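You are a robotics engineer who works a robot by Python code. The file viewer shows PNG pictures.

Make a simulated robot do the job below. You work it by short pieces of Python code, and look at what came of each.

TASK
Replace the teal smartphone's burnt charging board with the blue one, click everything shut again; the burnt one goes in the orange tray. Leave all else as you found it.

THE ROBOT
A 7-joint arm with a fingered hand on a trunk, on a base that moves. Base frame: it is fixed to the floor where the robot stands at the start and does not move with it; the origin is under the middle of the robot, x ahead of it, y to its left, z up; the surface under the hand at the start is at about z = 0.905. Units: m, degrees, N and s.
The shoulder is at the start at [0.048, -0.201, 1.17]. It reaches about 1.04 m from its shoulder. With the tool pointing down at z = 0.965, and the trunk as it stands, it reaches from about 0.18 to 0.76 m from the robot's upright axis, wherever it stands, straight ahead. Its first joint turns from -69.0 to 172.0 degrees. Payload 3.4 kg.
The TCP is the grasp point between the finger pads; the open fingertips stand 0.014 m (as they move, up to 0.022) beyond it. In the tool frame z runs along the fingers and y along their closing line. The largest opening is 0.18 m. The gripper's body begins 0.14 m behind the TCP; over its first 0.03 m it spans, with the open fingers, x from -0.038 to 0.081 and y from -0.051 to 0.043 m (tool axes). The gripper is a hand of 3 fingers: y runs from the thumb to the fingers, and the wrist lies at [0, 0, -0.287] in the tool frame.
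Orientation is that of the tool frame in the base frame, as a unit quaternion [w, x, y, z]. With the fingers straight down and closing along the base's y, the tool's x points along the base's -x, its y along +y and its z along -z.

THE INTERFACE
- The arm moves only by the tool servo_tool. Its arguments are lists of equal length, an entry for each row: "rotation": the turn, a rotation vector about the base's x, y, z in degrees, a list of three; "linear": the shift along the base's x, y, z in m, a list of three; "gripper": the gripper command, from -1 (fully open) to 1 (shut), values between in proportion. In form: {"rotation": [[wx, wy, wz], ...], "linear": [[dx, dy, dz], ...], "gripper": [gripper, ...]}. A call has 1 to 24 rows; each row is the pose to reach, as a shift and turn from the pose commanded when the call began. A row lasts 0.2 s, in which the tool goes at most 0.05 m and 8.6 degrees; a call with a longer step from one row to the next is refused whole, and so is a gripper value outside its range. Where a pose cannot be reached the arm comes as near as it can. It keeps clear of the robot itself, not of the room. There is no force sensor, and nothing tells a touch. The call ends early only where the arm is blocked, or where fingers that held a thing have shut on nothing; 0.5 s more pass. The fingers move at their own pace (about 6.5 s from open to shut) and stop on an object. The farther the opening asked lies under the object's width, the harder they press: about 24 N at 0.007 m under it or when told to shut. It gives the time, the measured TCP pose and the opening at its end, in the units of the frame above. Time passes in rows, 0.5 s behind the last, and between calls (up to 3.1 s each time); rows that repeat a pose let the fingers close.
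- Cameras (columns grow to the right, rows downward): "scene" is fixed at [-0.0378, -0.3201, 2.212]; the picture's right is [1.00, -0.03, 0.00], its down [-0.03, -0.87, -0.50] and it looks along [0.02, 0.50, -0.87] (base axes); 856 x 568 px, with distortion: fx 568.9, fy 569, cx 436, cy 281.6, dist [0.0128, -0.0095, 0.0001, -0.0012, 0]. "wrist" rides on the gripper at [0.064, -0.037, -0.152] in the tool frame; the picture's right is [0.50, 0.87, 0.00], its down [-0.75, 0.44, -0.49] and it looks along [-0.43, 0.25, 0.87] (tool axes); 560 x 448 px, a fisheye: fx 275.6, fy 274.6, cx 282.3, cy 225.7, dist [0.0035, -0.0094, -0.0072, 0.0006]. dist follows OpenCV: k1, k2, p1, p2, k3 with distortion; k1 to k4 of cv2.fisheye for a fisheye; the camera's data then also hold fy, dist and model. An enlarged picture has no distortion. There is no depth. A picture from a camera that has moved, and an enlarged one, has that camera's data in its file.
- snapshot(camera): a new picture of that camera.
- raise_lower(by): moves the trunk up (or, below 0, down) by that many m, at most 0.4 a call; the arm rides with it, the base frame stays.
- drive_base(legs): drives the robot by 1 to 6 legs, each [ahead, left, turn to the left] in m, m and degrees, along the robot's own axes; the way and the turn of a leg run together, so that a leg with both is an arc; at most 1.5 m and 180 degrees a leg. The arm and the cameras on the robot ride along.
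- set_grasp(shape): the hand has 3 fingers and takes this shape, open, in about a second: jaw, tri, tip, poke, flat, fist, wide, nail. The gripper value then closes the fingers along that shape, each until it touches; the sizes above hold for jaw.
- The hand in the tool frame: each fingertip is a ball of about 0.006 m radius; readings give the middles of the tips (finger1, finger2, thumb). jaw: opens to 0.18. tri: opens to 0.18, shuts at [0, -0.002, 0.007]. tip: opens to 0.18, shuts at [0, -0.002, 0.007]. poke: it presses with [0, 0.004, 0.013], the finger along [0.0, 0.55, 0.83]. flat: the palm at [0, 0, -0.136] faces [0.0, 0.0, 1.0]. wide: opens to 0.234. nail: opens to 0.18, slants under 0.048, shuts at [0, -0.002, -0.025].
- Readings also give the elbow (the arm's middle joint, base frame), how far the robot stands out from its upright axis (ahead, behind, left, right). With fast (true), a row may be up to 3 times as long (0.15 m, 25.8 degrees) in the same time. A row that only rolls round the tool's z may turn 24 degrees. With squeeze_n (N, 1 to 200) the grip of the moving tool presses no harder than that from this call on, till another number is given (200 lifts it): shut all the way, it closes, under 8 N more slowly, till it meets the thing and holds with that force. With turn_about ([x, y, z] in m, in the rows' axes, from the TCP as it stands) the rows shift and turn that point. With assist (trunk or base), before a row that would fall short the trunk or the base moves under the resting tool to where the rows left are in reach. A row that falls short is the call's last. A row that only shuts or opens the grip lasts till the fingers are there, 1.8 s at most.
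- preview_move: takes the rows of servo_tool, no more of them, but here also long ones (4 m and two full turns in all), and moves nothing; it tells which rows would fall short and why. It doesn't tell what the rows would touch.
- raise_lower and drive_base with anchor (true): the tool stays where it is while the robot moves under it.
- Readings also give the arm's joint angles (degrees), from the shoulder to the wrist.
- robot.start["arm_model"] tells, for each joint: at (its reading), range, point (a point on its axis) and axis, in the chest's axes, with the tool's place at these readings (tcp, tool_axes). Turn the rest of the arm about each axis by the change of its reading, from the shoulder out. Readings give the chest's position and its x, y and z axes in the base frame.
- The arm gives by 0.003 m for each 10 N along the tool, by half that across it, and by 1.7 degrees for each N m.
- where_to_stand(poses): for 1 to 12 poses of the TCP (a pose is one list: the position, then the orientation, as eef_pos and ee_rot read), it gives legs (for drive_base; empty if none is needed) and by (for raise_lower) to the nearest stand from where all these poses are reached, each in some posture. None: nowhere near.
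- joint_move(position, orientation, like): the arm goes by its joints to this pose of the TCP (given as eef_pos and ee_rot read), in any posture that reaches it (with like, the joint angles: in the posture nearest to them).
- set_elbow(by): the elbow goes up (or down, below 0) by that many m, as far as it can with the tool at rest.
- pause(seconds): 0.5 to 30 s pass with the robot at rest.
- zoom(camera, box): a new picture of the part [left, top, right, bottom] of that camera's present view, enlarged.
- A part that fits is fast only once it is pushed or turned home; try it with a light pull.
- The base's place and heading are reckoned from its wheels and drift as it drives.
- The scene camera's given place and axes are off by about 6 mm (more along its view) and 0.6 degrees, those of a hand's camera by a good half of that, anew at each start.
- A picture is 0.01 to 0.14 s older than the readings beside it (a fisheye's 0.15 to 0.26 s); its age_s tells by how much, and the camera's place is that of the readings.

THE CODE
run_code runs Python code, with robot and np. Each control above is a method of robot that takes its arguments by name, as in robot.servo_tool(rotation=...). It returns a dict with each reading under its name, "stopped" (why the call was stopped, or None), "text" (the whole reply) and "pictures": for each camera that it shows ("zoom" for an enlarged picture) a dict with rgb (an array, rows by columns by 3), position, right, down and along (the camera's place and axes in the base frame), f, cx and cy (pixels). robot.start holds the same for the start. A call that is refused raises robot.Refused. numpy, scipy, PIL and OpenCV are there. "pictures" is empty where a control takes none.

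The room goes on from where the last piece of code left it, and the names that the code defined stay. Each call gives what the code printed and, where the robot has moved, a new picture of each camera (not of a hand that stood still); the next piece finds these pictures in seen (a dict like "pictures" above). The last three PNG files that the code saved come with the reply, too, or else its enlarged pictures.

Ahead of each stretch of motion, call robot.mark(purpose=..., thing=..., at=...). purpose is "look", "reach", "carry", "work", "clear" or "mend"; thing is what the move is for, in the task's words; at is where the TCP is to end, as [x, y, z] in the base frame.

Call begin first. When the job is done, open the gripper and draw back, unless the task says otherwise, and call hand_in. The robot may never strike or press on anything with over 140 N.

Request:
begin()

```text
The code runs in /workdir/runs/start0.
t: 0.0
eef_pos: [0.5021, -0.1252, 1.0354]
ee_rot: [0.0, 0.0, 1.0, 0.001]
opening: 0.18
shape: jaw
fingertips: [[0.0833, 0.0486, 0.0068], [-0.0828, 0.0479, 0.0067], [-0.0006, -0.0961, 0.0068]]
joint angles: [93.3, 38.1, -63.4, 98.4, -88.1, 115.3, 150.3]
elbow: [0.3679, -0.416, 1.1739]
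trunk travel left (down, up): [-0.278, 0.265]
robot x, y, heading: [0.0013, 0.0007, -0.1]
stands out: [0.614, 0.255, 0.237, 0.504]
chest position: [0.0323, -0.0039, 1.1711]
chest axes: [[0.9953, 0.0004, -0.0965], [0.0, 1.0, 0.0039], [0.0965, -0.0038, 0.9953]]
at 0 s; pictures: scene, wrist
```

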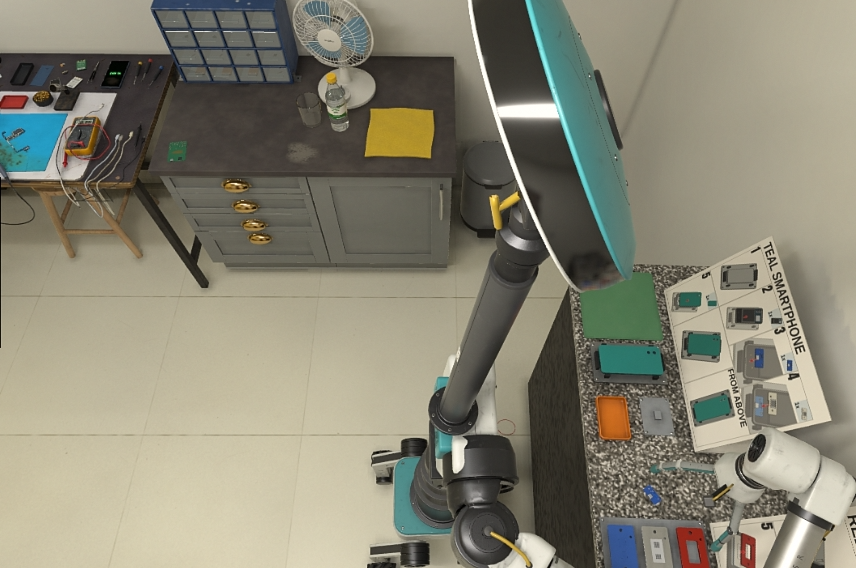

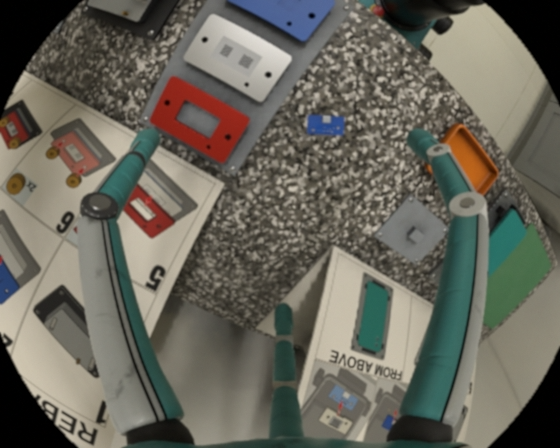

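```python
from PIL import Image
print(robot.start.keys())
print(robot.start['arm_model'])
def Z(cam, box, name=None, rot=0):
    r = robot.zoom(camera=cam, box=box)
    p = r['pictures']['zoom']
    im = Image.fromarray(p['rgb'])
    if rot: im = im.rotate(rot, expand=True, resample=Image.BICUBIC)
    if name: im.save(name)
    return p
p1=Z('scene',[660,230,840,460],'a.png',90)
p2=Z('scene',[580,330,690,450],'b.png')
p3=Z('scene',[620,460,700,530],'c.png')
print({k:v for k,v in p1.items() if k!='rgb'}, p1['rgb'].shape)
```

```text
dict_keys(['stopped', 'text', 't', 'eef_pos', 'ee_rot', 'opening', 'shape', 'fingertips', 'joint angles', 'elbow', 'trunk travel left (down, up)', 'robot x, y, heading', 'stands out', 'chest position', 'chest axes', 'pictures', 'arm_model'])
{'at': [93.26, 38.1, -63.41, 98.42, -88.08, 115.34, 150.31], 'range': [[-66.0, 170.0], [-23.0, 147.0], [-147.0, 147.0], [2.0, 144.0], [-164.0, 164.0], [-115.0, 115.0], [-172.0, 172.0]], 'point': [[0.0156, -0.1215, 0.0008], [0.0156, -0.1964, 0.0011], [0.1062, -0.2677, 0.0068], [0.3346, -0.4113, 0.0356], [0.4078, -0.338, 0.0923], [0.4479, -0.1148, 0.1987], [0.4534, -0.1151, 0.144]], 'axis': [[-0.0004, -1.0, 0.0038], [0.0605, -0.0039, -0.9982], [0.7852, -0.6172, 0.05], [-0.33, -0.3488, 0.8772], [0.4033, 0.7881, 0.4651], [-0.8641, 0.4953, -0.0899], [0.0996, -0.0068, -0.995]], 'slides': [False, False, False, False, False, False, False], 'tcp': [0.4765, -0.1167, -0.0871], 'tool_axes': [[-0.995, 0.0, -0.0996], [0.0006, 1.0, -0.0068], [0.0996, -0.0068, -0.995]]}
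{'position': array([-0.0378, -0.3201,  2.212 ]), 'right': array([ 0.9995, -0.0305,  0.    ]), 'down': array([-0.0264, -0.8653, -0.5005]), 'along': array([ 0.0153,  0.5003, -0.8657]), 'f': 1409.0, 'cx': -216.3, 'cy': 127.5, 'age_s': 0.109} (569, 856, 3)
at 0 s; pictures: a.png, b.png, c.png
```

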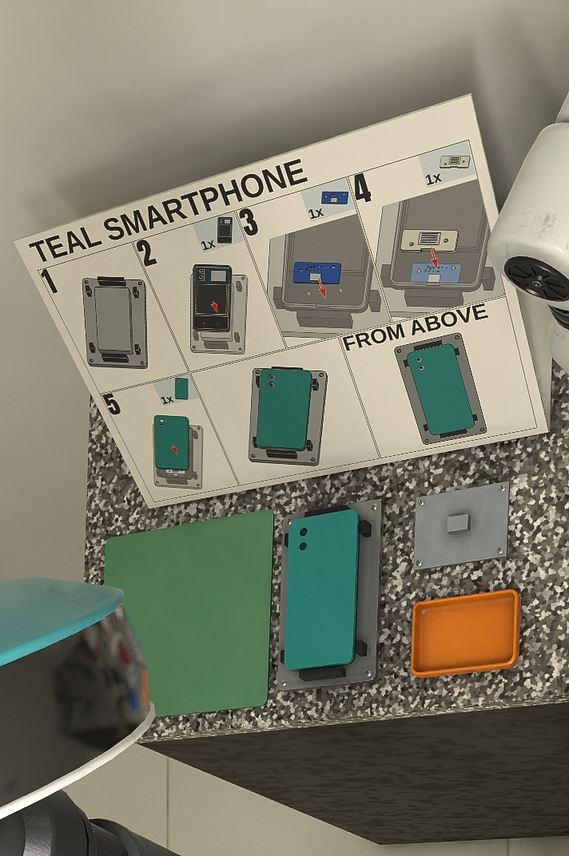

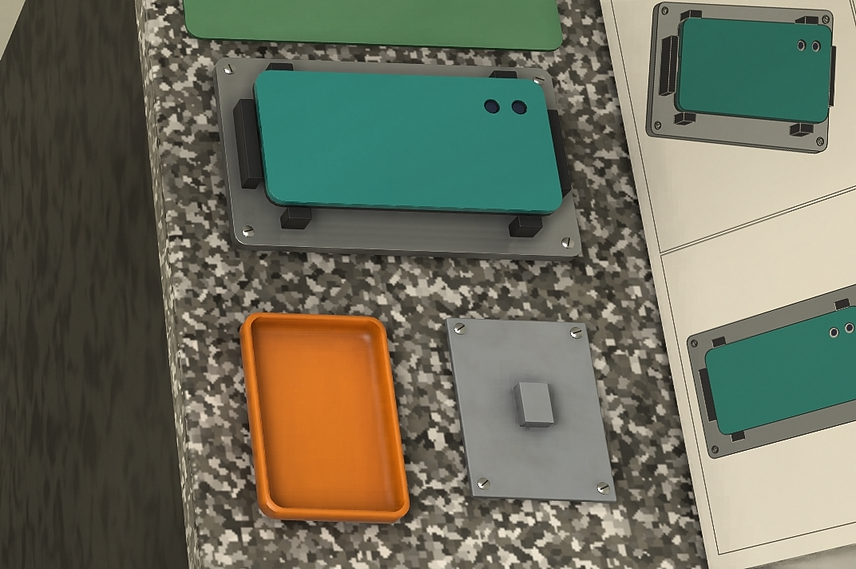

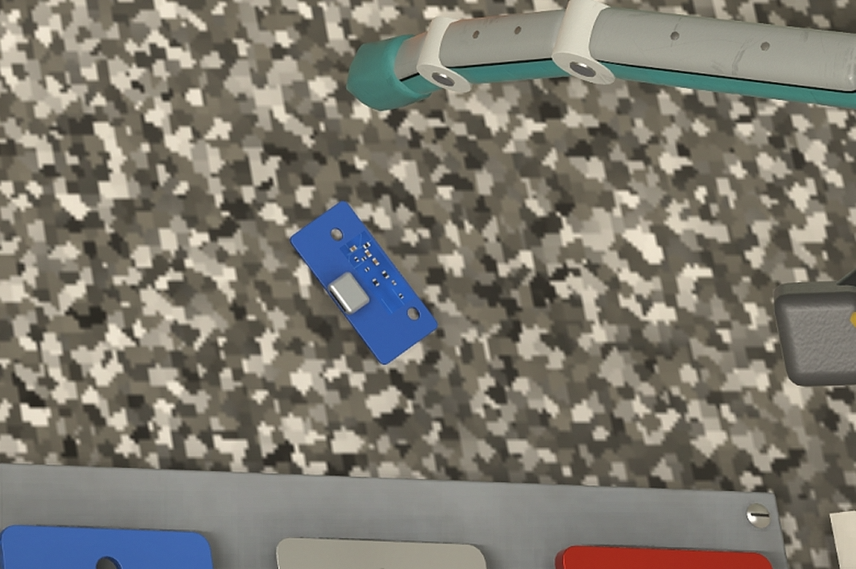

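```python
p1=Z('scene',[725,325,805,385],'a.png',90)
p2=Z('scene',[735,372,820,432],'b.png',90)
p3=Z('scene',[715,255,795,335],'c.png',90)
```

```text
at 0 s; pictures: a.png, b.png, c.png
```

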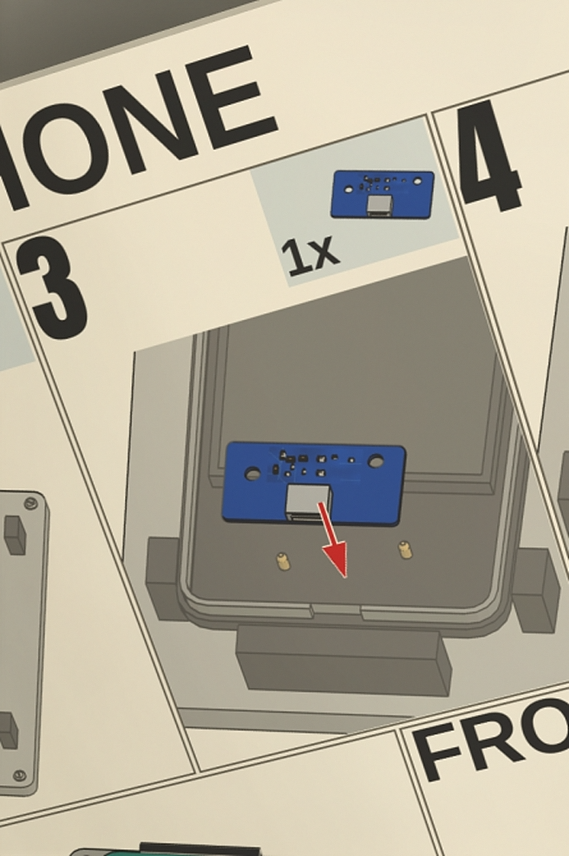

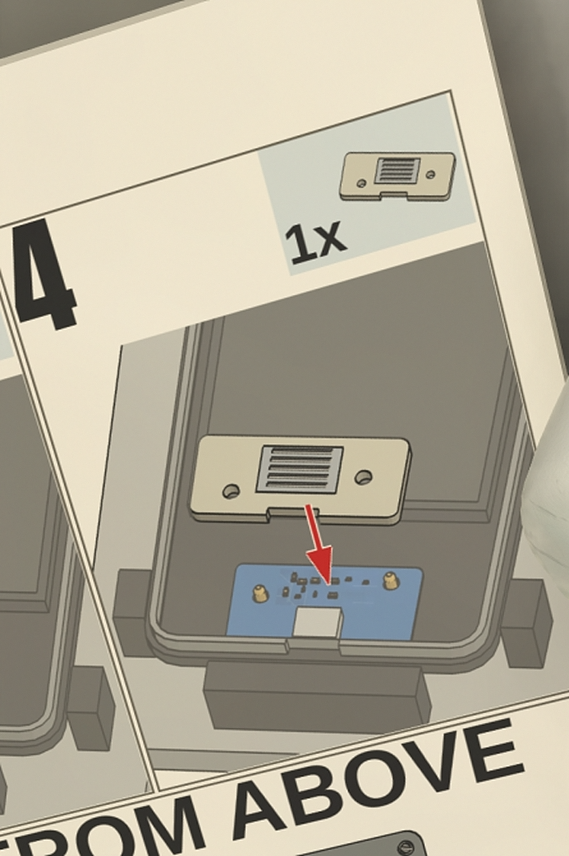

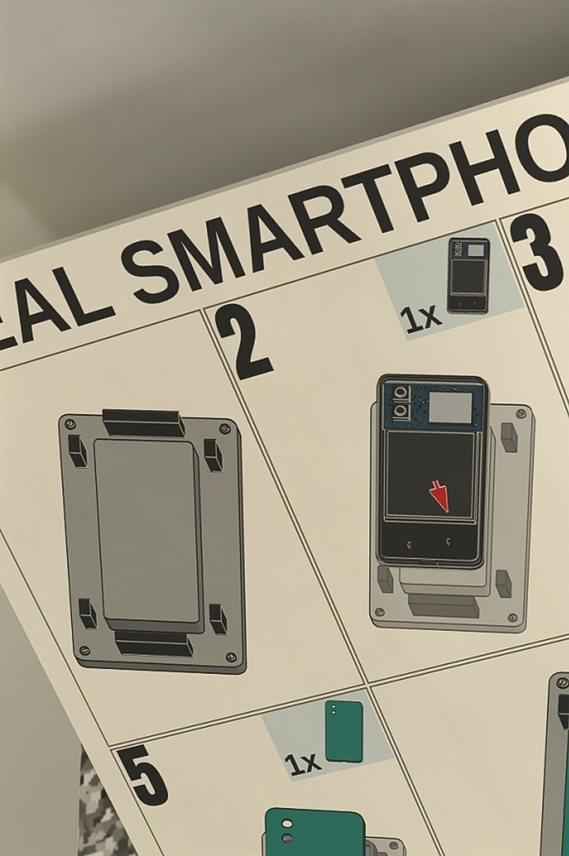

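```python
p1=Z('scene',[665,280,735,370],'a.png',90)
p2=Z('scene',[585,335,675,390],'b.png')
p3=Z('wrist',[440,170,560,300],'c.png')
```

```text
at 0 s; pictures: a.png, b.png, c.png
```

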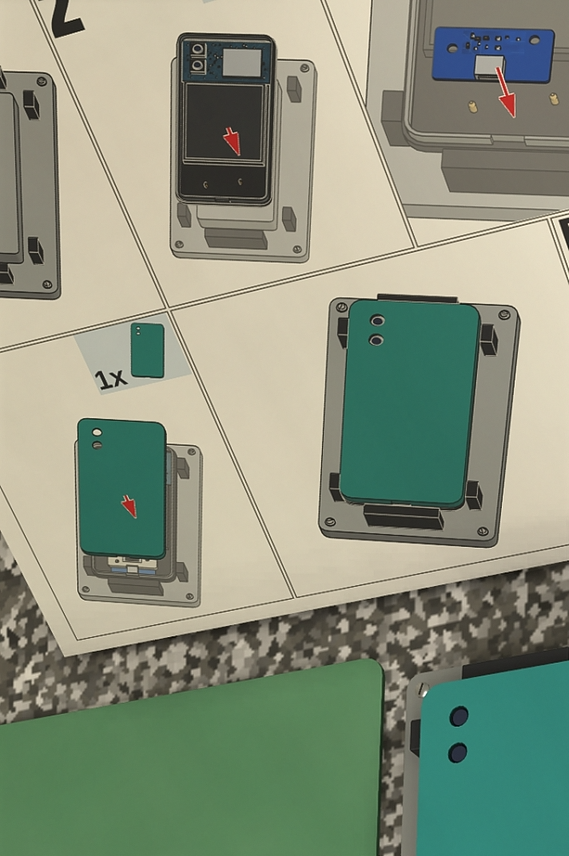

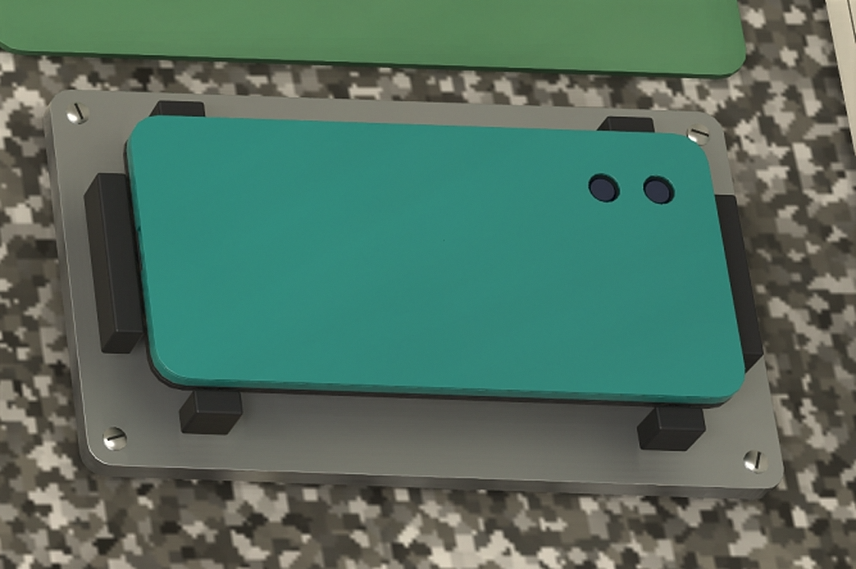

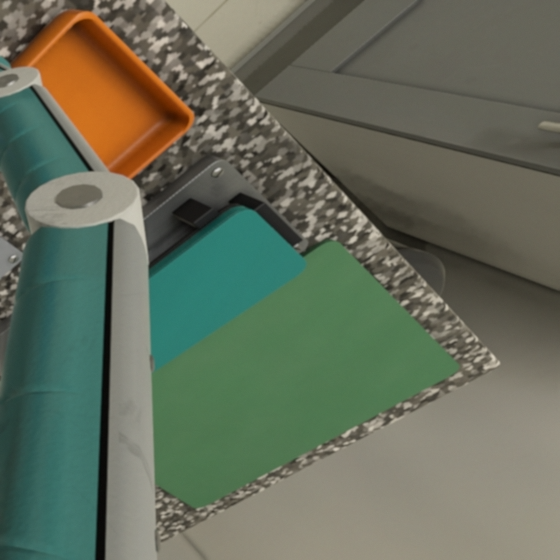

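```python
from scipy.spatial.transform import Rotation as Rot
import cv2, pickle
np.set_printoptions(precision=4, suppress=True, linewidth=150)
def ray(p,u,v):
    d = np.array(p['along'])+np.array(p['right'])*(u-p['cx'])/p['f']+np.array(p['down'])*(v-p['cy'])/p['f']
    return np.array(p['position']), d/np.linalg.norm(d)
def onz(p,u,v,z):
    o,d=ray(p,u,v); return o+d*(z-o[2])/d[2]
def proj(p,X):
    d=np.array(X)-p['position']; z=d@p['along']
    return np.array([p['cx']+p['f']*(d@p['right'])/z, p['cy']+p['f']*(d@p['down'])/z])
def tri(rays):
    A=np.zeros((3,3));b=np.zeros(3)
    for o,d in rays:
        M=np.eye(3)-np.outer(d,d);A+=M;b+=M@o
    X=np.linalg.solve(A,b)
    return X,[np.linalg.norm(np.cross(X-o,d)) for o,d in rays]
info=lambda p:{k:v for k,v in p.items() if k!='rgb'}
print(info(p3)); print(info(robot.start['pictures']['wrist'])); print(info(robot.start['pictures']['scene']))
S_phone0=p2; W0=p3
for n,(u,v) in dict(s1=(77,113),s2=(698,134),s3=(756,461),s4=(114,438)).items(): print(n,onz(p2,u,v,0.911))
for n,(u,v) in dict(c1=(125,114),c2=(705,134),c3=(749,393),c4=(154,374)).items(): print(n,onz(p2,u,v,0.93))
print(tri([ray(p2,114,438),ray(p3,216,171)]))
S_blue0=Z('scene',[620,460,700,530])
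for n,(u,v) in dict(h1=(336,234),h2=(413,314),a=(289,238),b=(344,199),c=(439,325),d=(386,366)).items(): print(n,onz(S_blue0,u,v,0.9065))
W_blue0=Z('wrist',[290,90,360,160],'a.png')
W_g=Z('wrist',[365,185,455,275],'b.png')
S_g=Z('scene',[585,385,685,450],'c.png')
```

```text
{'position': array([ 0.4377, -0.1611,  1.1877]), 'right': array([-0.5   ,  0.866 ,  0.0006]), 'down': array([0.7542, 0.4352, 0.4916]), 'along': array([ 0.4255,  0.2462, -0.8708]), 'f': 515.6, 'cx': -332.4, 'cy': 247.5, 'age_s': 0.159}
{'position': array([ 0.4377, -0.1611,  1.1877]), 'right': array([-0.5   ,  0.866 ,  0.0006]), 'down': array([0.7542, 0.4352, 0.4916]), 'along': array([ 0.4255,  0.2462, -0.8708]), 'f': 275.6, 'cx': 282.3, 'cy': 225.7, 'fy': 274.6, 'dist': array([ 0.0035, -0.0094, -0.0072,  0.0006]), 'model': 'fisheye', 'age_s': 0.159}
{'position': array([-0.0378, -0.3201,  2.212 ]), 'right': array([ 0.9995, -0.0305,  0.    ]), 'down': array([-0.0264, -0.8653, -0.5005]), 'along': array([ 0.0153,  0.5003, -0.8657]), 'f': 568.9, 'cx': 436.0, 'cy': 281.6, 'fy': 569.0, 'dist': array([ 0.0128, -0.0095,  0.0001, -0.0012,  0.    ]), 'model': 'radial', 'age_s': 0.109}
s1 [0.3695 0.2397 0.911 ]
s2 [0.53   0.2289 0.911 ]
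s3 [0.5244 0.1397 0.911 ]
s4 [0.3638 0.1507 0.911 ]
c1 [0.3758 0.2309 0.93  ]
c2 [0.5235 0.2208 0.93  ]
c3 [0.5186 0.1508 0.93  ]
c4 [0.3708 0.1603 0.93  ]
(array([0.3694, 0.1549, 0.9118]), [np.float64(0.006700018614823353), np.float64(0.006700018614823216)])
h1 [ 0.4344 -0.1027  0.9065]
h2 [ 0.4505 -0.1236  0.9065]
a [ 0.4215 -0.1034  0.9065]
b [ 0.4385 -0.0938  0.9065]
c [ 0.4568 -0.1266  0.9065]
d [ 0.4404 -0.1364  0.9065]
at 0 s; pictures: a.png, b.png, c.png
```

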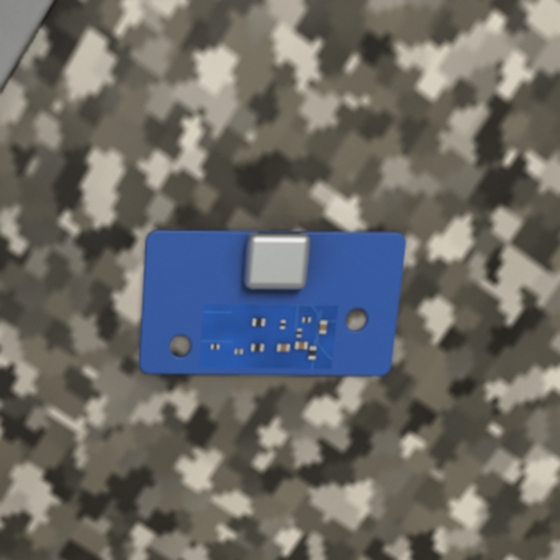

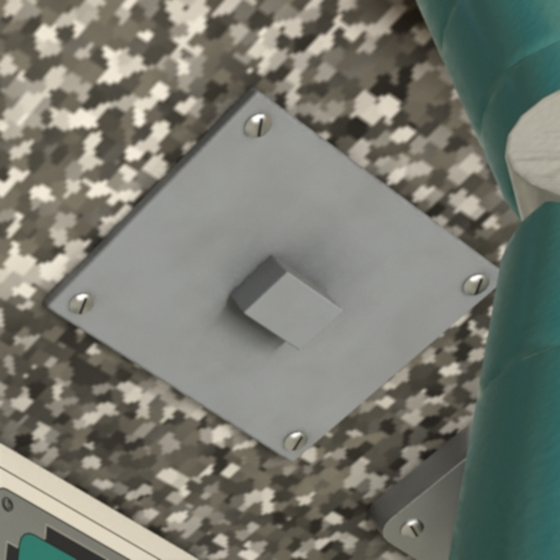

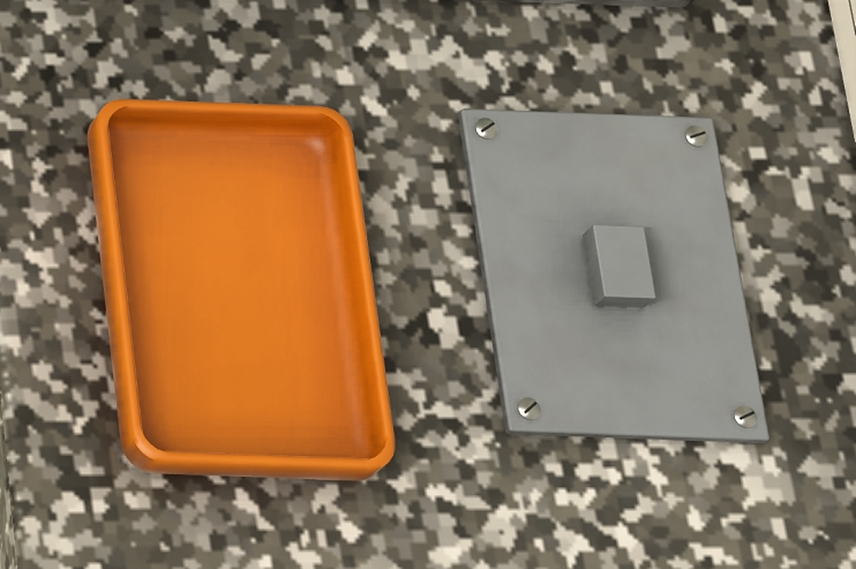

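```python
r=robot.zoom(camera='wrist',box=[130,20,430,320]); print(r.keys(), r['text'])
WA=r['pictures']['zoom']; print(info(WA), WA['rgb'].shape)
for n,(u,v) in dict(h1=(357,319),h2=(180,346)).items(): print(n,onz(W_blue0,u,v,0.9065))
for n,(a,b) in dict(s1=((258,124),(529,408)),s2=((475,284),(486,128)),s3=((295,441),(696,135)),s4=((81,303),(745,416))).items(): print(n,onz(W_g,*a,0.909),onz(S_g,*b,0.909), tri([ray(W_g,*a),ray(S_g,*b)]))
def ortho(p,x0,x1,y0,y1,z,res=0.0005):
    # picture: up = +x, left = +y
    xs=np.arange(x1,x0,-res); ys=np.arange(y1,y0,-res)
    X,Y=np.meshgrid(xs,ys,indexing='ij')
    P=np.stack([X,Y,np.full_like(X,z)],-1)-np.array(p['position'])
    zz=P@p['along']
    u=p['cx']+p['f']*(P@p['right'])/zz; v=p['cy']+p['f']*(P@p['down'])/zz
    return cv2.remap(p['rgb'],u.astype(np.float32),v.astype(np.float32),cv2.INTER_CUBIC)
SA=Z('scene',[570,380,750,530])
o1=ortho(WA,0.33,0.62,-0.2,0.14,0.905);o2=ortho(SA,0.33,0.62,-0.2,0.14,0.905)
Image.fromarray(np.hstack([o1,o2])).save('a.png')
Z('wrist',[100,80,480,380],'b.png');
Z('scene',[560,250,690,350],'c.png');
```

```text
dict_keys(['stopped', 'text', '1.28 times; it has an f, cx and cy of its own', 'pictures']) 1.28 times; it has an f, cx and cy of its own
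{'position': array([ 0.4377, -0.1611,  1.1877]), 'right': array([-0.5   ,  0.866 ,  0.0006]), 'down': array([0.7542, 0.4352, 0.4916]), 'along': array([ 0.4255,  0.2462, -0.8708]), 'f': 352.2, 'cx': 285.6, 'cy': 402.8, 'age_s': 0.159} (560, 560, 3)
h1 [ 0.4464 -0.0896  0.9065]
h2 [ 0.4627 -0.1102  0.9065]
s1 [0.4674 0.0331 0.909 ] [0.4564 0.0203 0.909 ] (array([0.4607, 0.0229, 0.9155]), [np.float64(0.007314981632018988), np.float64(0.0073149816320189345)])
s2 [0.4725 0.11   0.909 ] [0.4612 0.0975 0.909 ] (array([0.4656, 0.0986, 0.9154]), [np.float64(0.0067791126263549144), np.float64(0.006779112626354751)])
s3 [0.53   0.1066 0.909 ] [0.5186 0.0938 0.909 ] (array([0.5197, 0.0914, 0.9215]), [np.float64(0.0059562689134025504), np.float64(0.005956268913402371)])
s4 [0.5252 0.0296 0.909 ] [0.5137 0.0164 0.909 ] (array([0.513 , 0.0139, 0.9269]), [np.float64(0.006502505865105708), np.float64(0.006502505865105615)])
at 0 s; pictures: a.png, b.png, c.png
```

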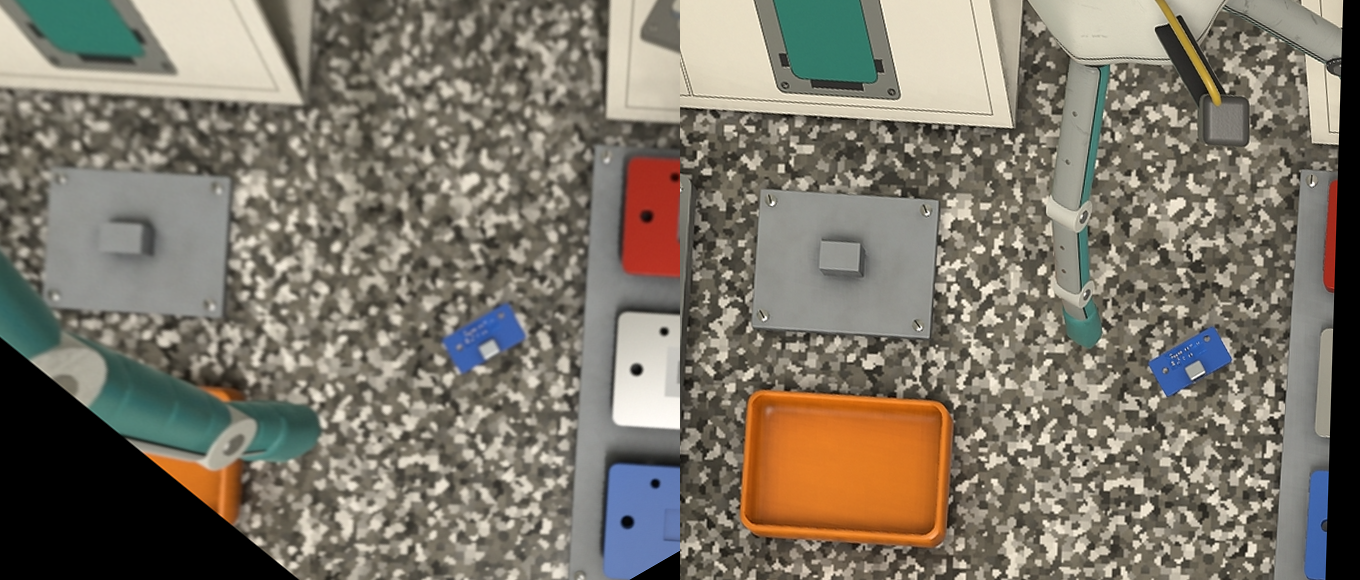

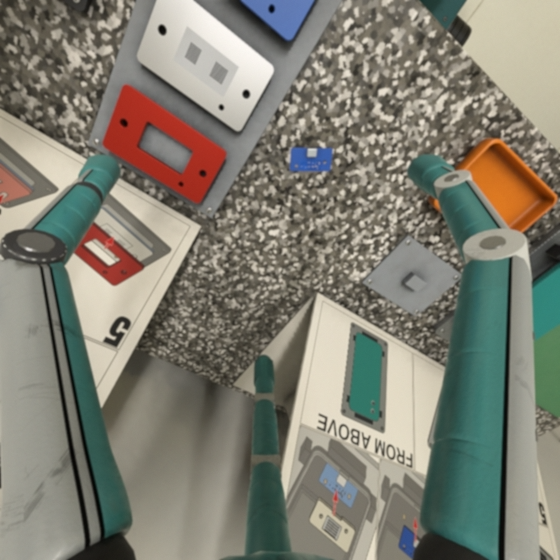

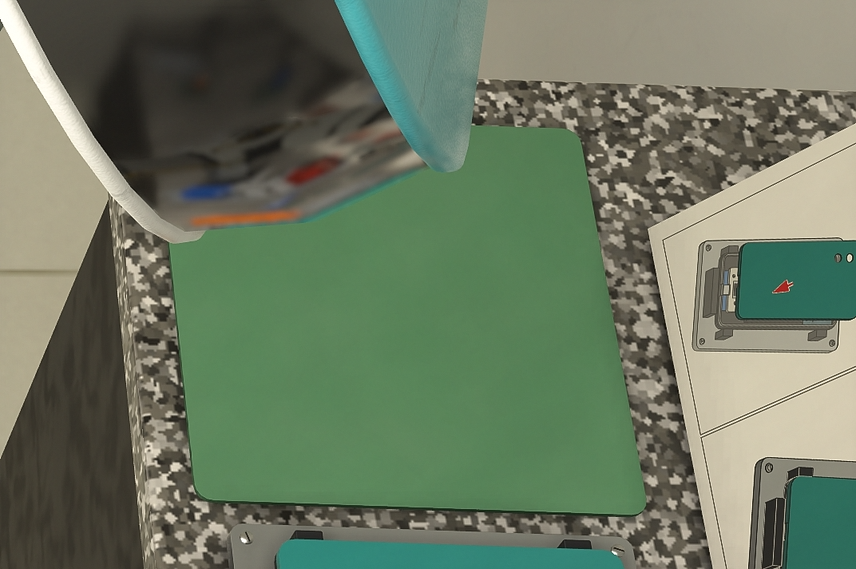

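```python
p=Z('scene',[640,452,688,484],'a.png'); print(info(p))
p=Z('scene',[690,520,750,560]); a=p['rgb']
p=Z('scene',[590,362,626,386],'b.png')
t1=Z('wrist',[125,115,175,165]);t2=Z('wrist',[398,118,448,168]);t3=Z('wrist',[260,295,310,345])
Image.fromarray(np.vstack([np.hstack([t1['rgb'],t2['rgb']]),np.hstack([t3['rgb'],a[:560,100:660]])])).save('c.png')
T0=[t1,t2,t3]
def R_of(q): return Rot.from_quat([q[1],q[2],q[3],q[0]])
st=robot.start
for t,i in zip(T0,[2,0,1]):
    X=np.array(st['eef_pos'])+R_of(st['ee_rot']).apply(st['fingertips'][i]); print(proj(t,X), t['f']*0.006/np.linalg.norm(X-t['position']))
print(st['ee_rot'],st['eef_pos'])
```

```text
{'position': array([-0.0378, -0.3201,  2.212 ]), 'right': array([ 0.9995, -0.0305,  0.    ]), 'down': array([-0.0264, -0.8653, -0.5005]), 'along': array([ 0.0153,  0.5003, -0.8657]), 'f': 8998.2, 'cx': -3174.3, 'cy': -2657.5, 'age_s': 0.109}
[266.1269 270.1018] 68.2799264424774
[184.8535 249.0176] 66.27085196254664
[247.3092 177.7117] 53.9687958558756
[0.0, 0.0, 1.0, 0.001] [0.5021, -0.1252, 1.0354]
at 0 s; pictures: a.png, b.png, c.png
```

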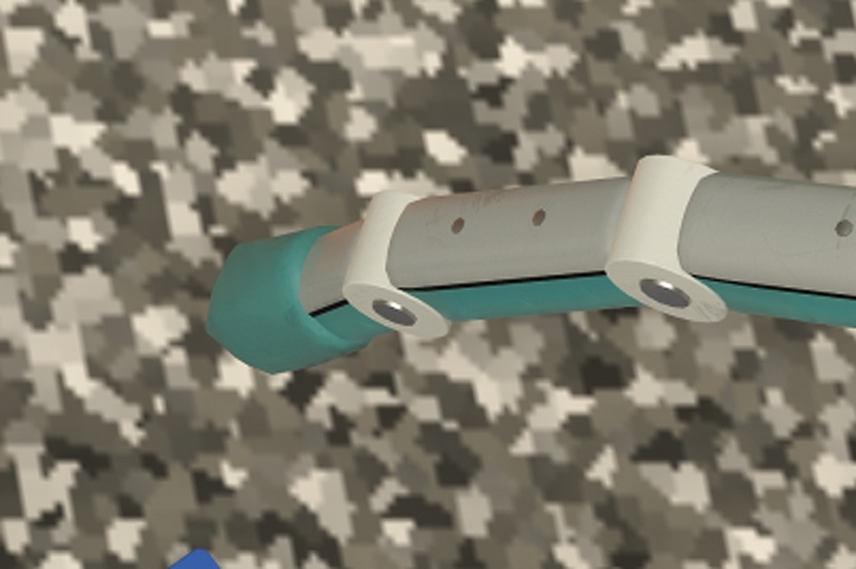

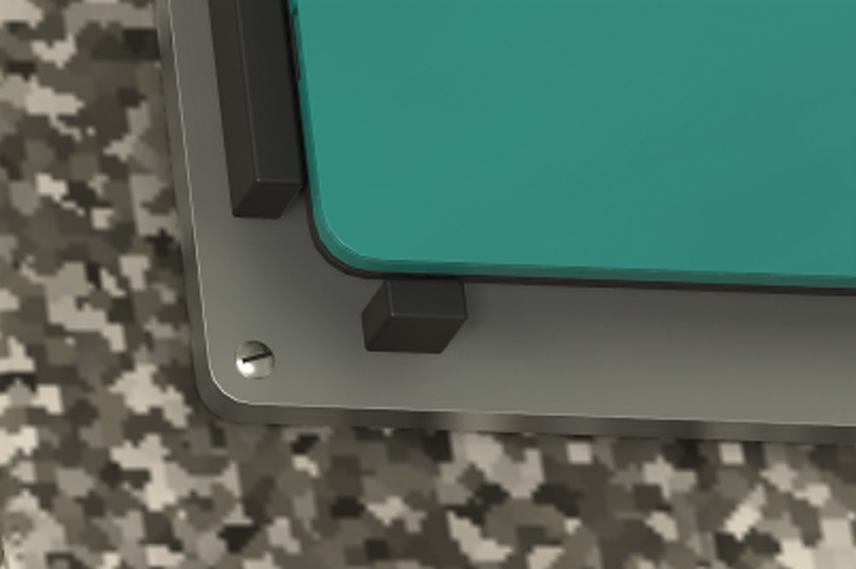

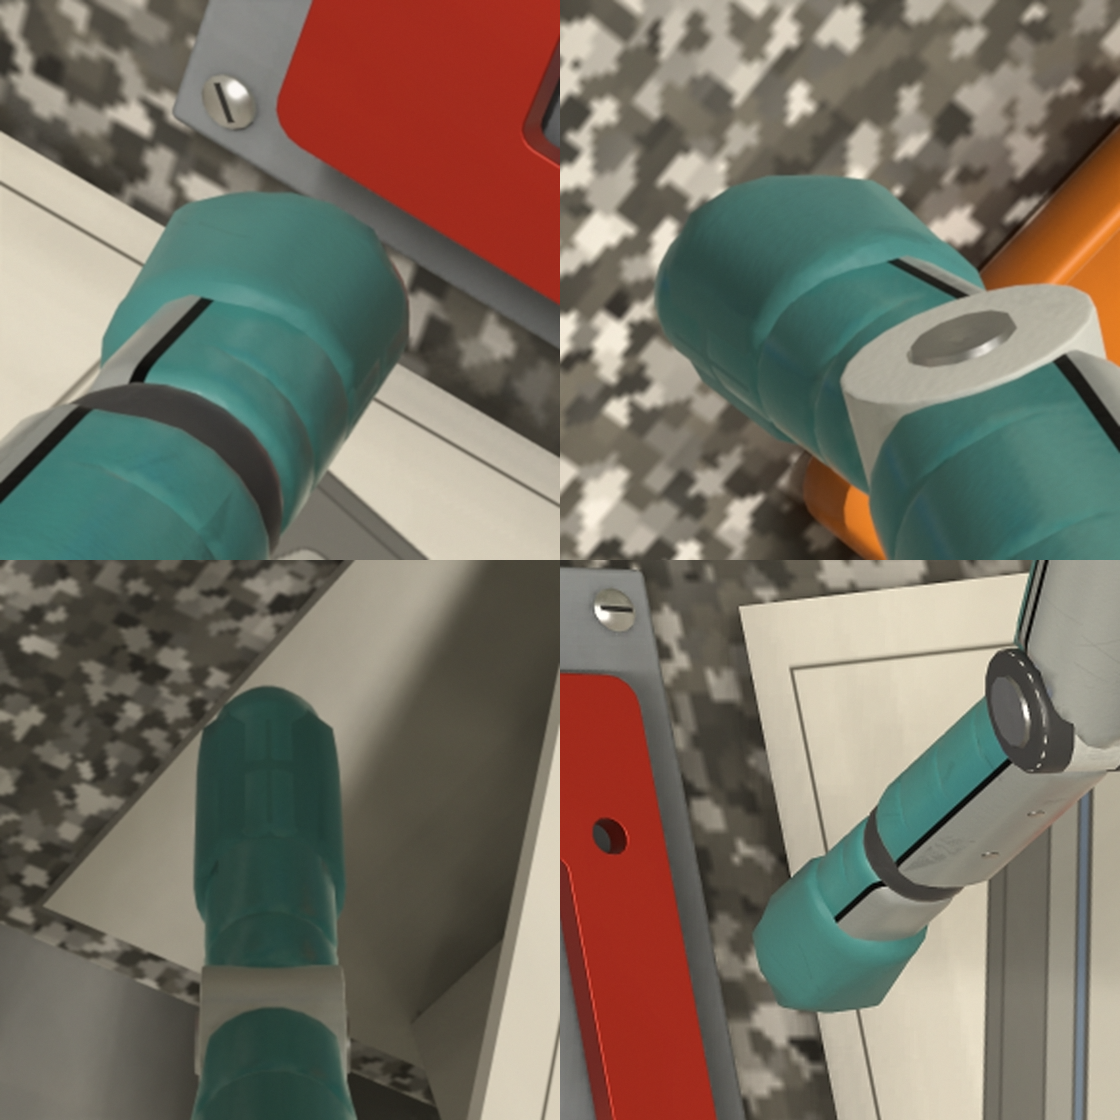

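```python
R0=Rot.from_quat([0,1,0,0])
def Ryaw(a): return Rot.from_euler('z',a,degrees=True)*R0
def q_of(R): x,y,z,w=R.as_quat(); return [w,x,y,z]
cmd={'p':np.array(st['eef_pos']),'R':R_of(st['ee_rot']),'g':-1.0}
last=dict(st)
G=lambda op: float(np.clip(1-2*op/0.18,-1,1))
def prev(poses):
    lin=[(np.array(p)-cmd['p']).tolist() for p,R in poses]
    rot=[(R*cmd['R'].inv()).as_rotvec(degrees=True).tolist() for p,R in poses]
    r=robot.preview_move(rotation=rot,linear=lin,gripper=[cmd['g']]*len(poses)); print(r['text']); return r
prev([([0.459,0.217,0.99],Ryaw(-3.8)),([0.459,0.217,0.93],Ryaw(-3.8)),([0.459,0.35,0.96],Ryaw(-3.8)),([0.459,0.35,0.92],Ryaw(-3.8))])
for s in (90,-90):
    prev([([0.459,0.217,0.99],Ryaw(-3.8)),([0.40,0.207,0.96],Ryaw(-3.8+s)),([0.40,0.207,0.90],Ryaw(-3.8+s)),([0.40,0.07,0.95],Ryaw(-3.8+s)),([0.45,-0.1,0.93],Ryaw(30+s)),([0.45,-0.1,0.89],Ryaw(30+s))])
# sheet slope
Sh=Z('scene',[660,380,840,470],'a.png'); Wh=Z('wrist',[290,235,470,415],'b.png')
```

```text
would fall short: row 3, 4 (row 3: joint 2 at its end (1 is at the shoulder); short by 0.022 m and 0.0 degrees; no clear posture reaches the last pose from here; it does with the base 0.071 m ahead and 0.071 to the left; it does with the tool turned by [11.0, 10.0, 0.0] degrees about the base axes; with assist the robot looks for a place from which the rows are in reach)
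fingertips at the last pose, as now bent (base frame): [[0.378, 0.405, 0.914], [0.544, 0.394, 0.914], [0.451, 0.256, 0.914]]
every row is in reach
fingertips at the last pose, as now bent (base frame): [[0.449, -0.194, 0.884], [0.366, -0.051, 0.884], [0.532, -0.05, 0.884]]
would fall short: row 2, 3, 4, 5, 6 (row 2: joint 2, 3, 7 at its end (1 is at the shoulder); short by 0.036 m and 50.0 degrees; another posture of the arm reaches the last pose; with assist the robot looks for a place from which the rows are in reach)
fingertips at the last pose, as now bent (base frame): [[0.449, -0.003, 0.884], [0.532, -0.146, 0.884], [0.365, -0.147, 0.884]]
at 0 s; pictures: scene, wrist, a.png, b.png
```

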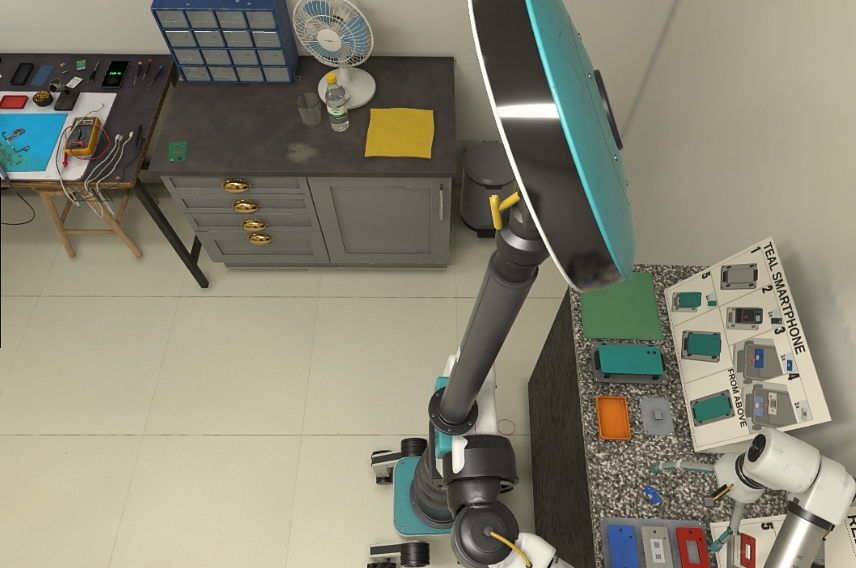

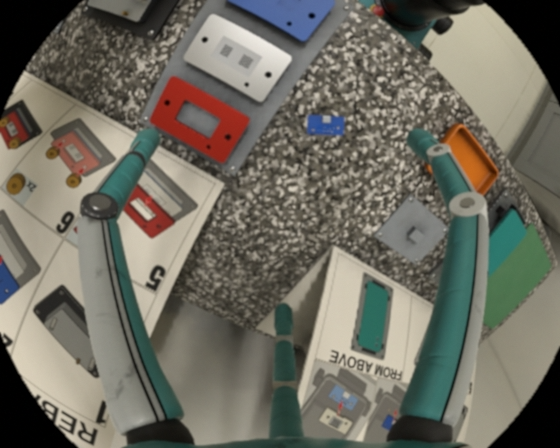

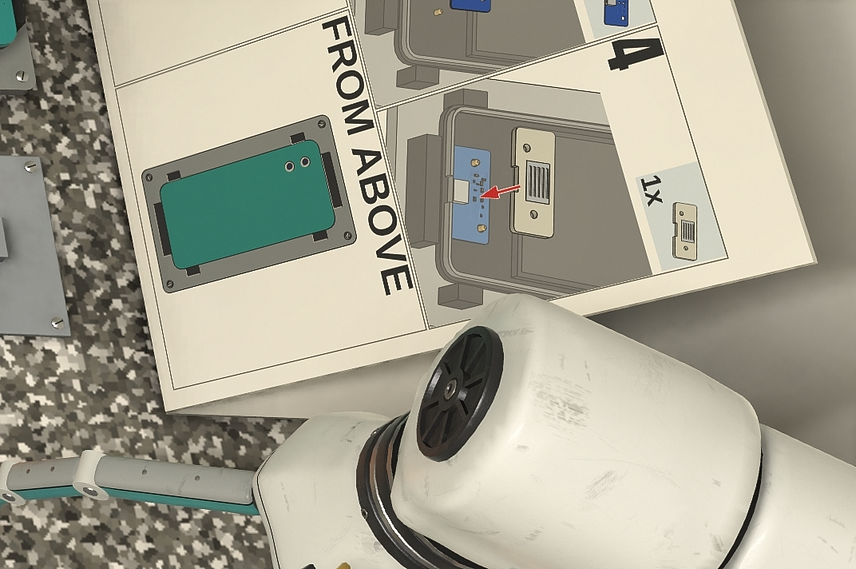

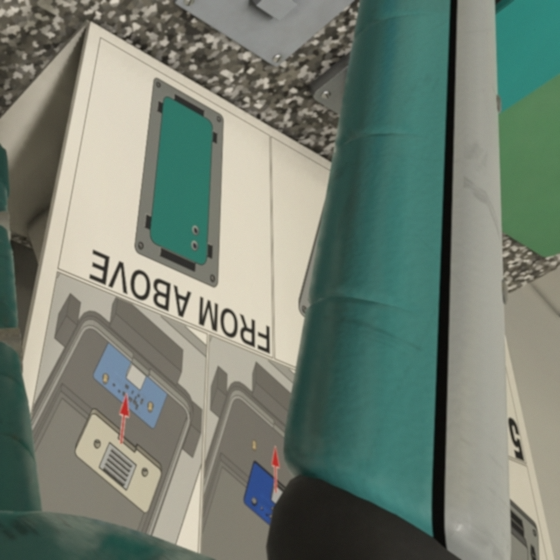

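```python
off=np.array([0.0115,0.0128,0])
def sray(p,u,v):
    o,d=ray(p,u,v); return o+off,d
for a,b in [((167,411),(90,21)),((427,329),(58,270)),((462,191),(135,377)),((537,181),(119,465))]: print(tri([sray(Sh,*a),ray(Wh,*b)]))
P=[([0.459,0.217,0.99],-3.8),([0.459,0.217,0.93],-3.8),([0.465,0.40,0.97],-3.8),([0.465,0.40,0.92],-3.8),([0.40,0.207,0.97],86),([0.40,0.207,0.90],86),([0.42,0.30,0.89],86),([0.42,0.30,0.95],86),([0.40,0.07,0.9],86),([0.45,-0.1,0.95],120),([0.45,-0.1,0.89],120)]
print(robot.where_to_stand(poses=[list(p)+q_of(Ryaw(a)) for p,a in P])['text'])
for sh in (0.2,0.25,0.3):
    print(sh); prev([(np.array(p)-[0,sh,0],Ryaw(a)) for p,a in P])
F=Z('scene',[350,330,600,568],'a.png')
print(onz(robot.start['pictures']['scene'],506,428,0), onz(robot.start['pictures']['scene'],535,520,0),onz(robot.start['pictures']['scene'],529,382,0))
```

```text
(array([ 0.5654, -0.0149,  0.9119]), [np.float64(0.00025059076909472196), np.float64(0.0002505907690945993)])
(array([ 0.6333, -0.0098,  1.0309]), [np.float64(0.0005999979935191317), np.float64(0.0005999979935190793)])
(array([0.653 , 0.0433, 1.0559]), [np.float64(0.0006806918669488785), np.float64(0.0006806918669489585)])
(array([0.6692, 0.0382, 1.0848]), [np.float64(0.0009773659419144674), np.float64(0.0009773659419145258)])
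legs: [[0.075, 0.15, 0.0]]
by: 0.0
0.2
every row is in reach
fingertips at the last pose, as now bent (base frame): [[0.449, -0.394, 0.884], [0.366, -0.251, 0.884], [0.532, -0.25, 0.884]]
0.25
every row is in reach
fingertips at the last pose, as now bent (base frame): [[0.449, -0.444, 0.884], [0.366, -0.301, 0.884], [0.532, -0.3, 0.884]]
0.3
every row is in reach
fingertips at the last pose, as now bent (base frame): [[0.449, -0.494, 0.884], [0.366, -0.351, 0.884], [0.532, -0.35, 0.884]]
[0.2547 0.2891 0.    ] [ 0.3287 -0.0478  0.    ] [0.3657 0.4743 0.    ]
at 0 s; pictures: scene, wrist, a.png
```

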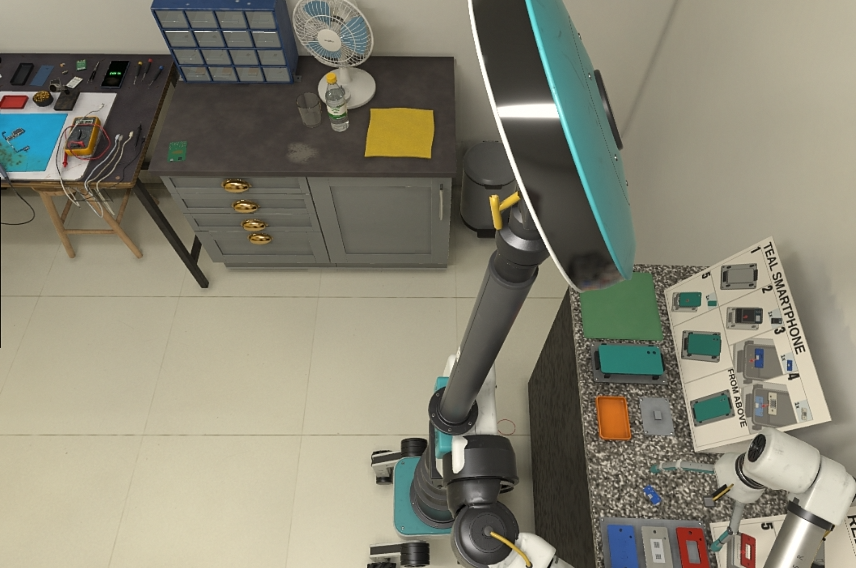

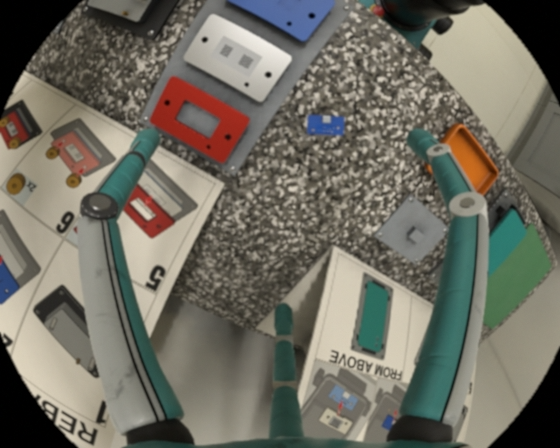

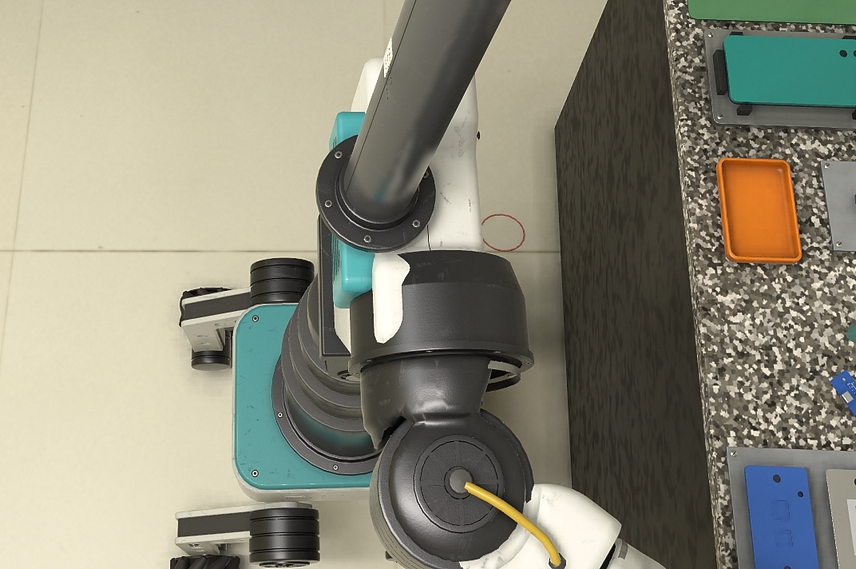

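```python
def upd(r):
    global last
    last=r
    print('t',r['t'],'pos',r['eef_pos'],'rot',np.round((R_of(r['ee_rot'])*R0.inv()).as_rotvec(degrees=True),2),'op',r['opening'],'stopped',r['stopped'])
    print('  tips',r['fingertips'],'q',r['joint angles'])
    return r
robot.mark(purpose='reach',thing="teal smartphone's back cover",at=[0.459,0.217,0.93])
upd(robot.set_grasp(shape='nail'))
r=upd(robot.drive_base(legs=[[0,0.2,0]])); print(r['text'])
```

```text
t 0.9 pos [0.5023, -0.1253, 1.0352] rot [0.11 0.11 0.  ] op 0.18 stopped None
  tips [[0.0833, 0.0486, 0.0068], [-0.0828, 0.0479, 0.0067], [-0.0006, -0.0961, 0.0068]] q [93.2, 38.1, -63.4, 98.4, -88.1, 115.3, 150.2]
t 2.4 pos [0.5006, 0.0822, 1.0365] rot [-0.34  0.11  0.23] op 0.18 stopped None
  tips [[0.0833, 0.0486, 0.0068], [-0.0828, 0.0479, 0.0067], [-0.0006, -0.0961, 0.0068]] q [93.0, 38.7, -63.2, 98.6, -88.0, 115.2, 149.8]
t: 2.4
eef_pos: [0.5006, 0.0822, 1.0365]
ee_rot: [-0.001, -0.002, 1.0, -0.003]
opening: 0.18
shape: nail
fingertips: [[0.0833, 0.0486, 0.0068], [-0.0828, 0.0479, 0.0067], [-0.0006, -0.0961, 0.0068]]
joint angles: [93.0, 38.7, -63.2, 98.6, -88.0, 115.2, 149.8]
elbow: [0.3687, -0.2166, 1.1715]
trunk travel left (down, up): [-0.278, 0.265]
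robot x, y, heading: [-0.0021, 0.1978, 0.1]
stands out: [0.614, 0.262, 0.262, 0.496]
chest position: [0.0318, 0.2061, 1.1712]
chest axes: [[0.9953, 0.0005, -0.0964], [-0.0011, 1.0, -0.0061], [0.0964, 0.0062, 0.9953]]
at 2 s; pictures: scene, wrist
```

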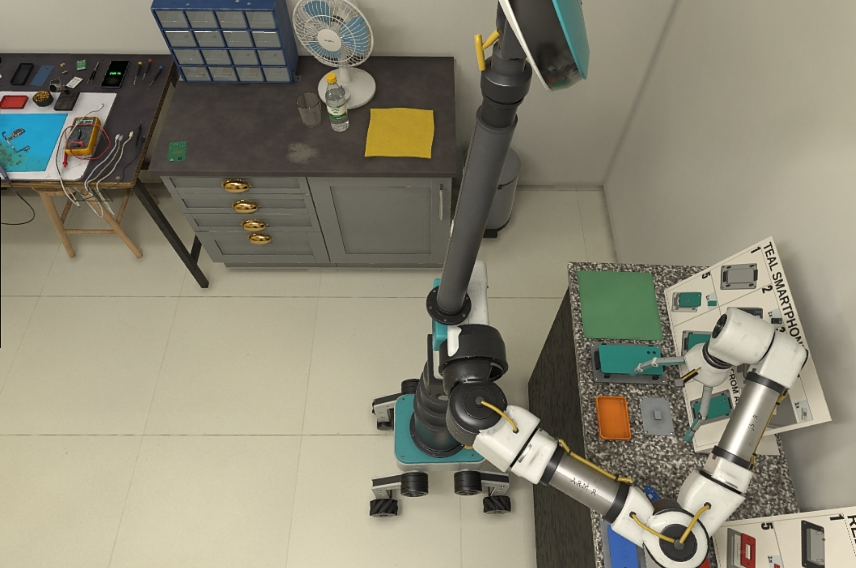

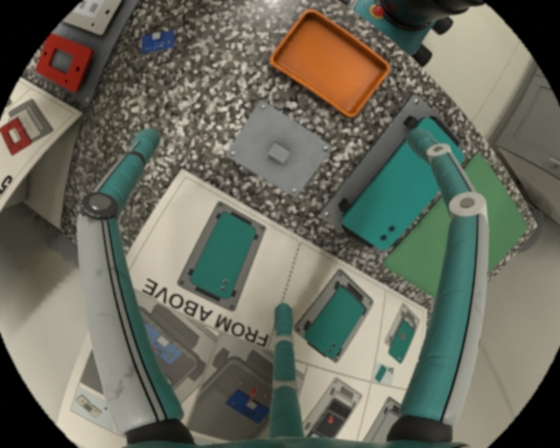

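```python
def fproj(p,X):
    d=np.array(X)-p['position']; x,y,z=d@p['right'],d@p['down'],d@p['along']
    rr=np.hypot(x,y); th=np.arctan2(rr,z); k=p['dist']
    td=th*(1+k[0]*th**2+k[1]*th**4+k[2]*th**6+k[3]*th**8)
    return np.array([p['cx']+p['f']*td*x/rr,p['cy']+p['fy']*td*y/rr])
def wsnap():
    r=robot.snapshot(camera='wrist'); return r['pictures']['wrist']
def wz(X,w,name=None,p=None):
    p=p or wsnap()
    u,v=fproj(p,X); h=max(12,0.5*w/np.linalg.norm(np.array(X)-p['position'])*p['f'])
    h=int(min(h,220)); u=int(np.clip(u,h,560-h)); v=int(np.clip(v,h,448-h))
    return Z('wrist',[u-h,v-h,u+h,v+h],name)
def sz(X,w,name=None):
    p=robot.start['pictures']['scene']
    u,v=proj(p,np.array(X)-off); h=0.5*w/np.linalg.norm(np.array(X)-p['position'])*p['f']
    return Z('scene',[int(u-h),int(v-h*2/3),int(u+h),int(v+h*2/3)],name)
r=robot.snapshot(camera='wrist'); print(r['text'], r.keys()); w=r['pictures']['wrist']; print(info(w)); print(info(seen['wrist']))
V={}
V['v1']=[wz([0.50,0.19,0.92],0.12,'a.png',w),wz([0.40,0.18,0.92],0.10,'b.png',w),wz([0.499,0.07,0.91],0.12,'c.png',w),wz([0.45,-0.02,0.905],0.14,None,w),wz([0.45,-0.1,0.905],0.09,None,w),wz([0.41,0.11,0.905],0.14,None,w)]
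```

```text
taken dict_keys(['stopped', 'text', 'taken', 'pictures'])
{'position': array([0.4372, 0.0449, 1.1887]), 'right': array([-0.501 ,  0.8654, -0.0046]), 'down': array([0.7536, 0.4388, 0.4895]), 'along': array([ 0.4256,  0.2417, -0.872 ]), 'f': 275.6, 'cx': 282.3, 'cy': 225.7, 'fy': 274.6, 'dist': array([ 0.0035, -0.0094, -0.0072,  0.0006]), 'model': 'fisheye', 'age_s': 0.169}
{'position': array([0.4372, 0.0449, 1.1887]), 'right': array([-0.501 ,  0.8654, -0.0046]), 'down': array([0.7536, 0.4388, 0.4895]), 'along': array([ 0.4256,  0.2417, -0.872 ]), 'f': 275.6, 'cx': 282.3, 'cy': 225.7, 'fy': 274.6, 'dist': array([ 0.0035, -0.0094, -0.0072,  0.0006]), 'model': 'fisheye', 'age_s': 0.169}
at 2 s; pictures: a.png, b.png, c.png
```

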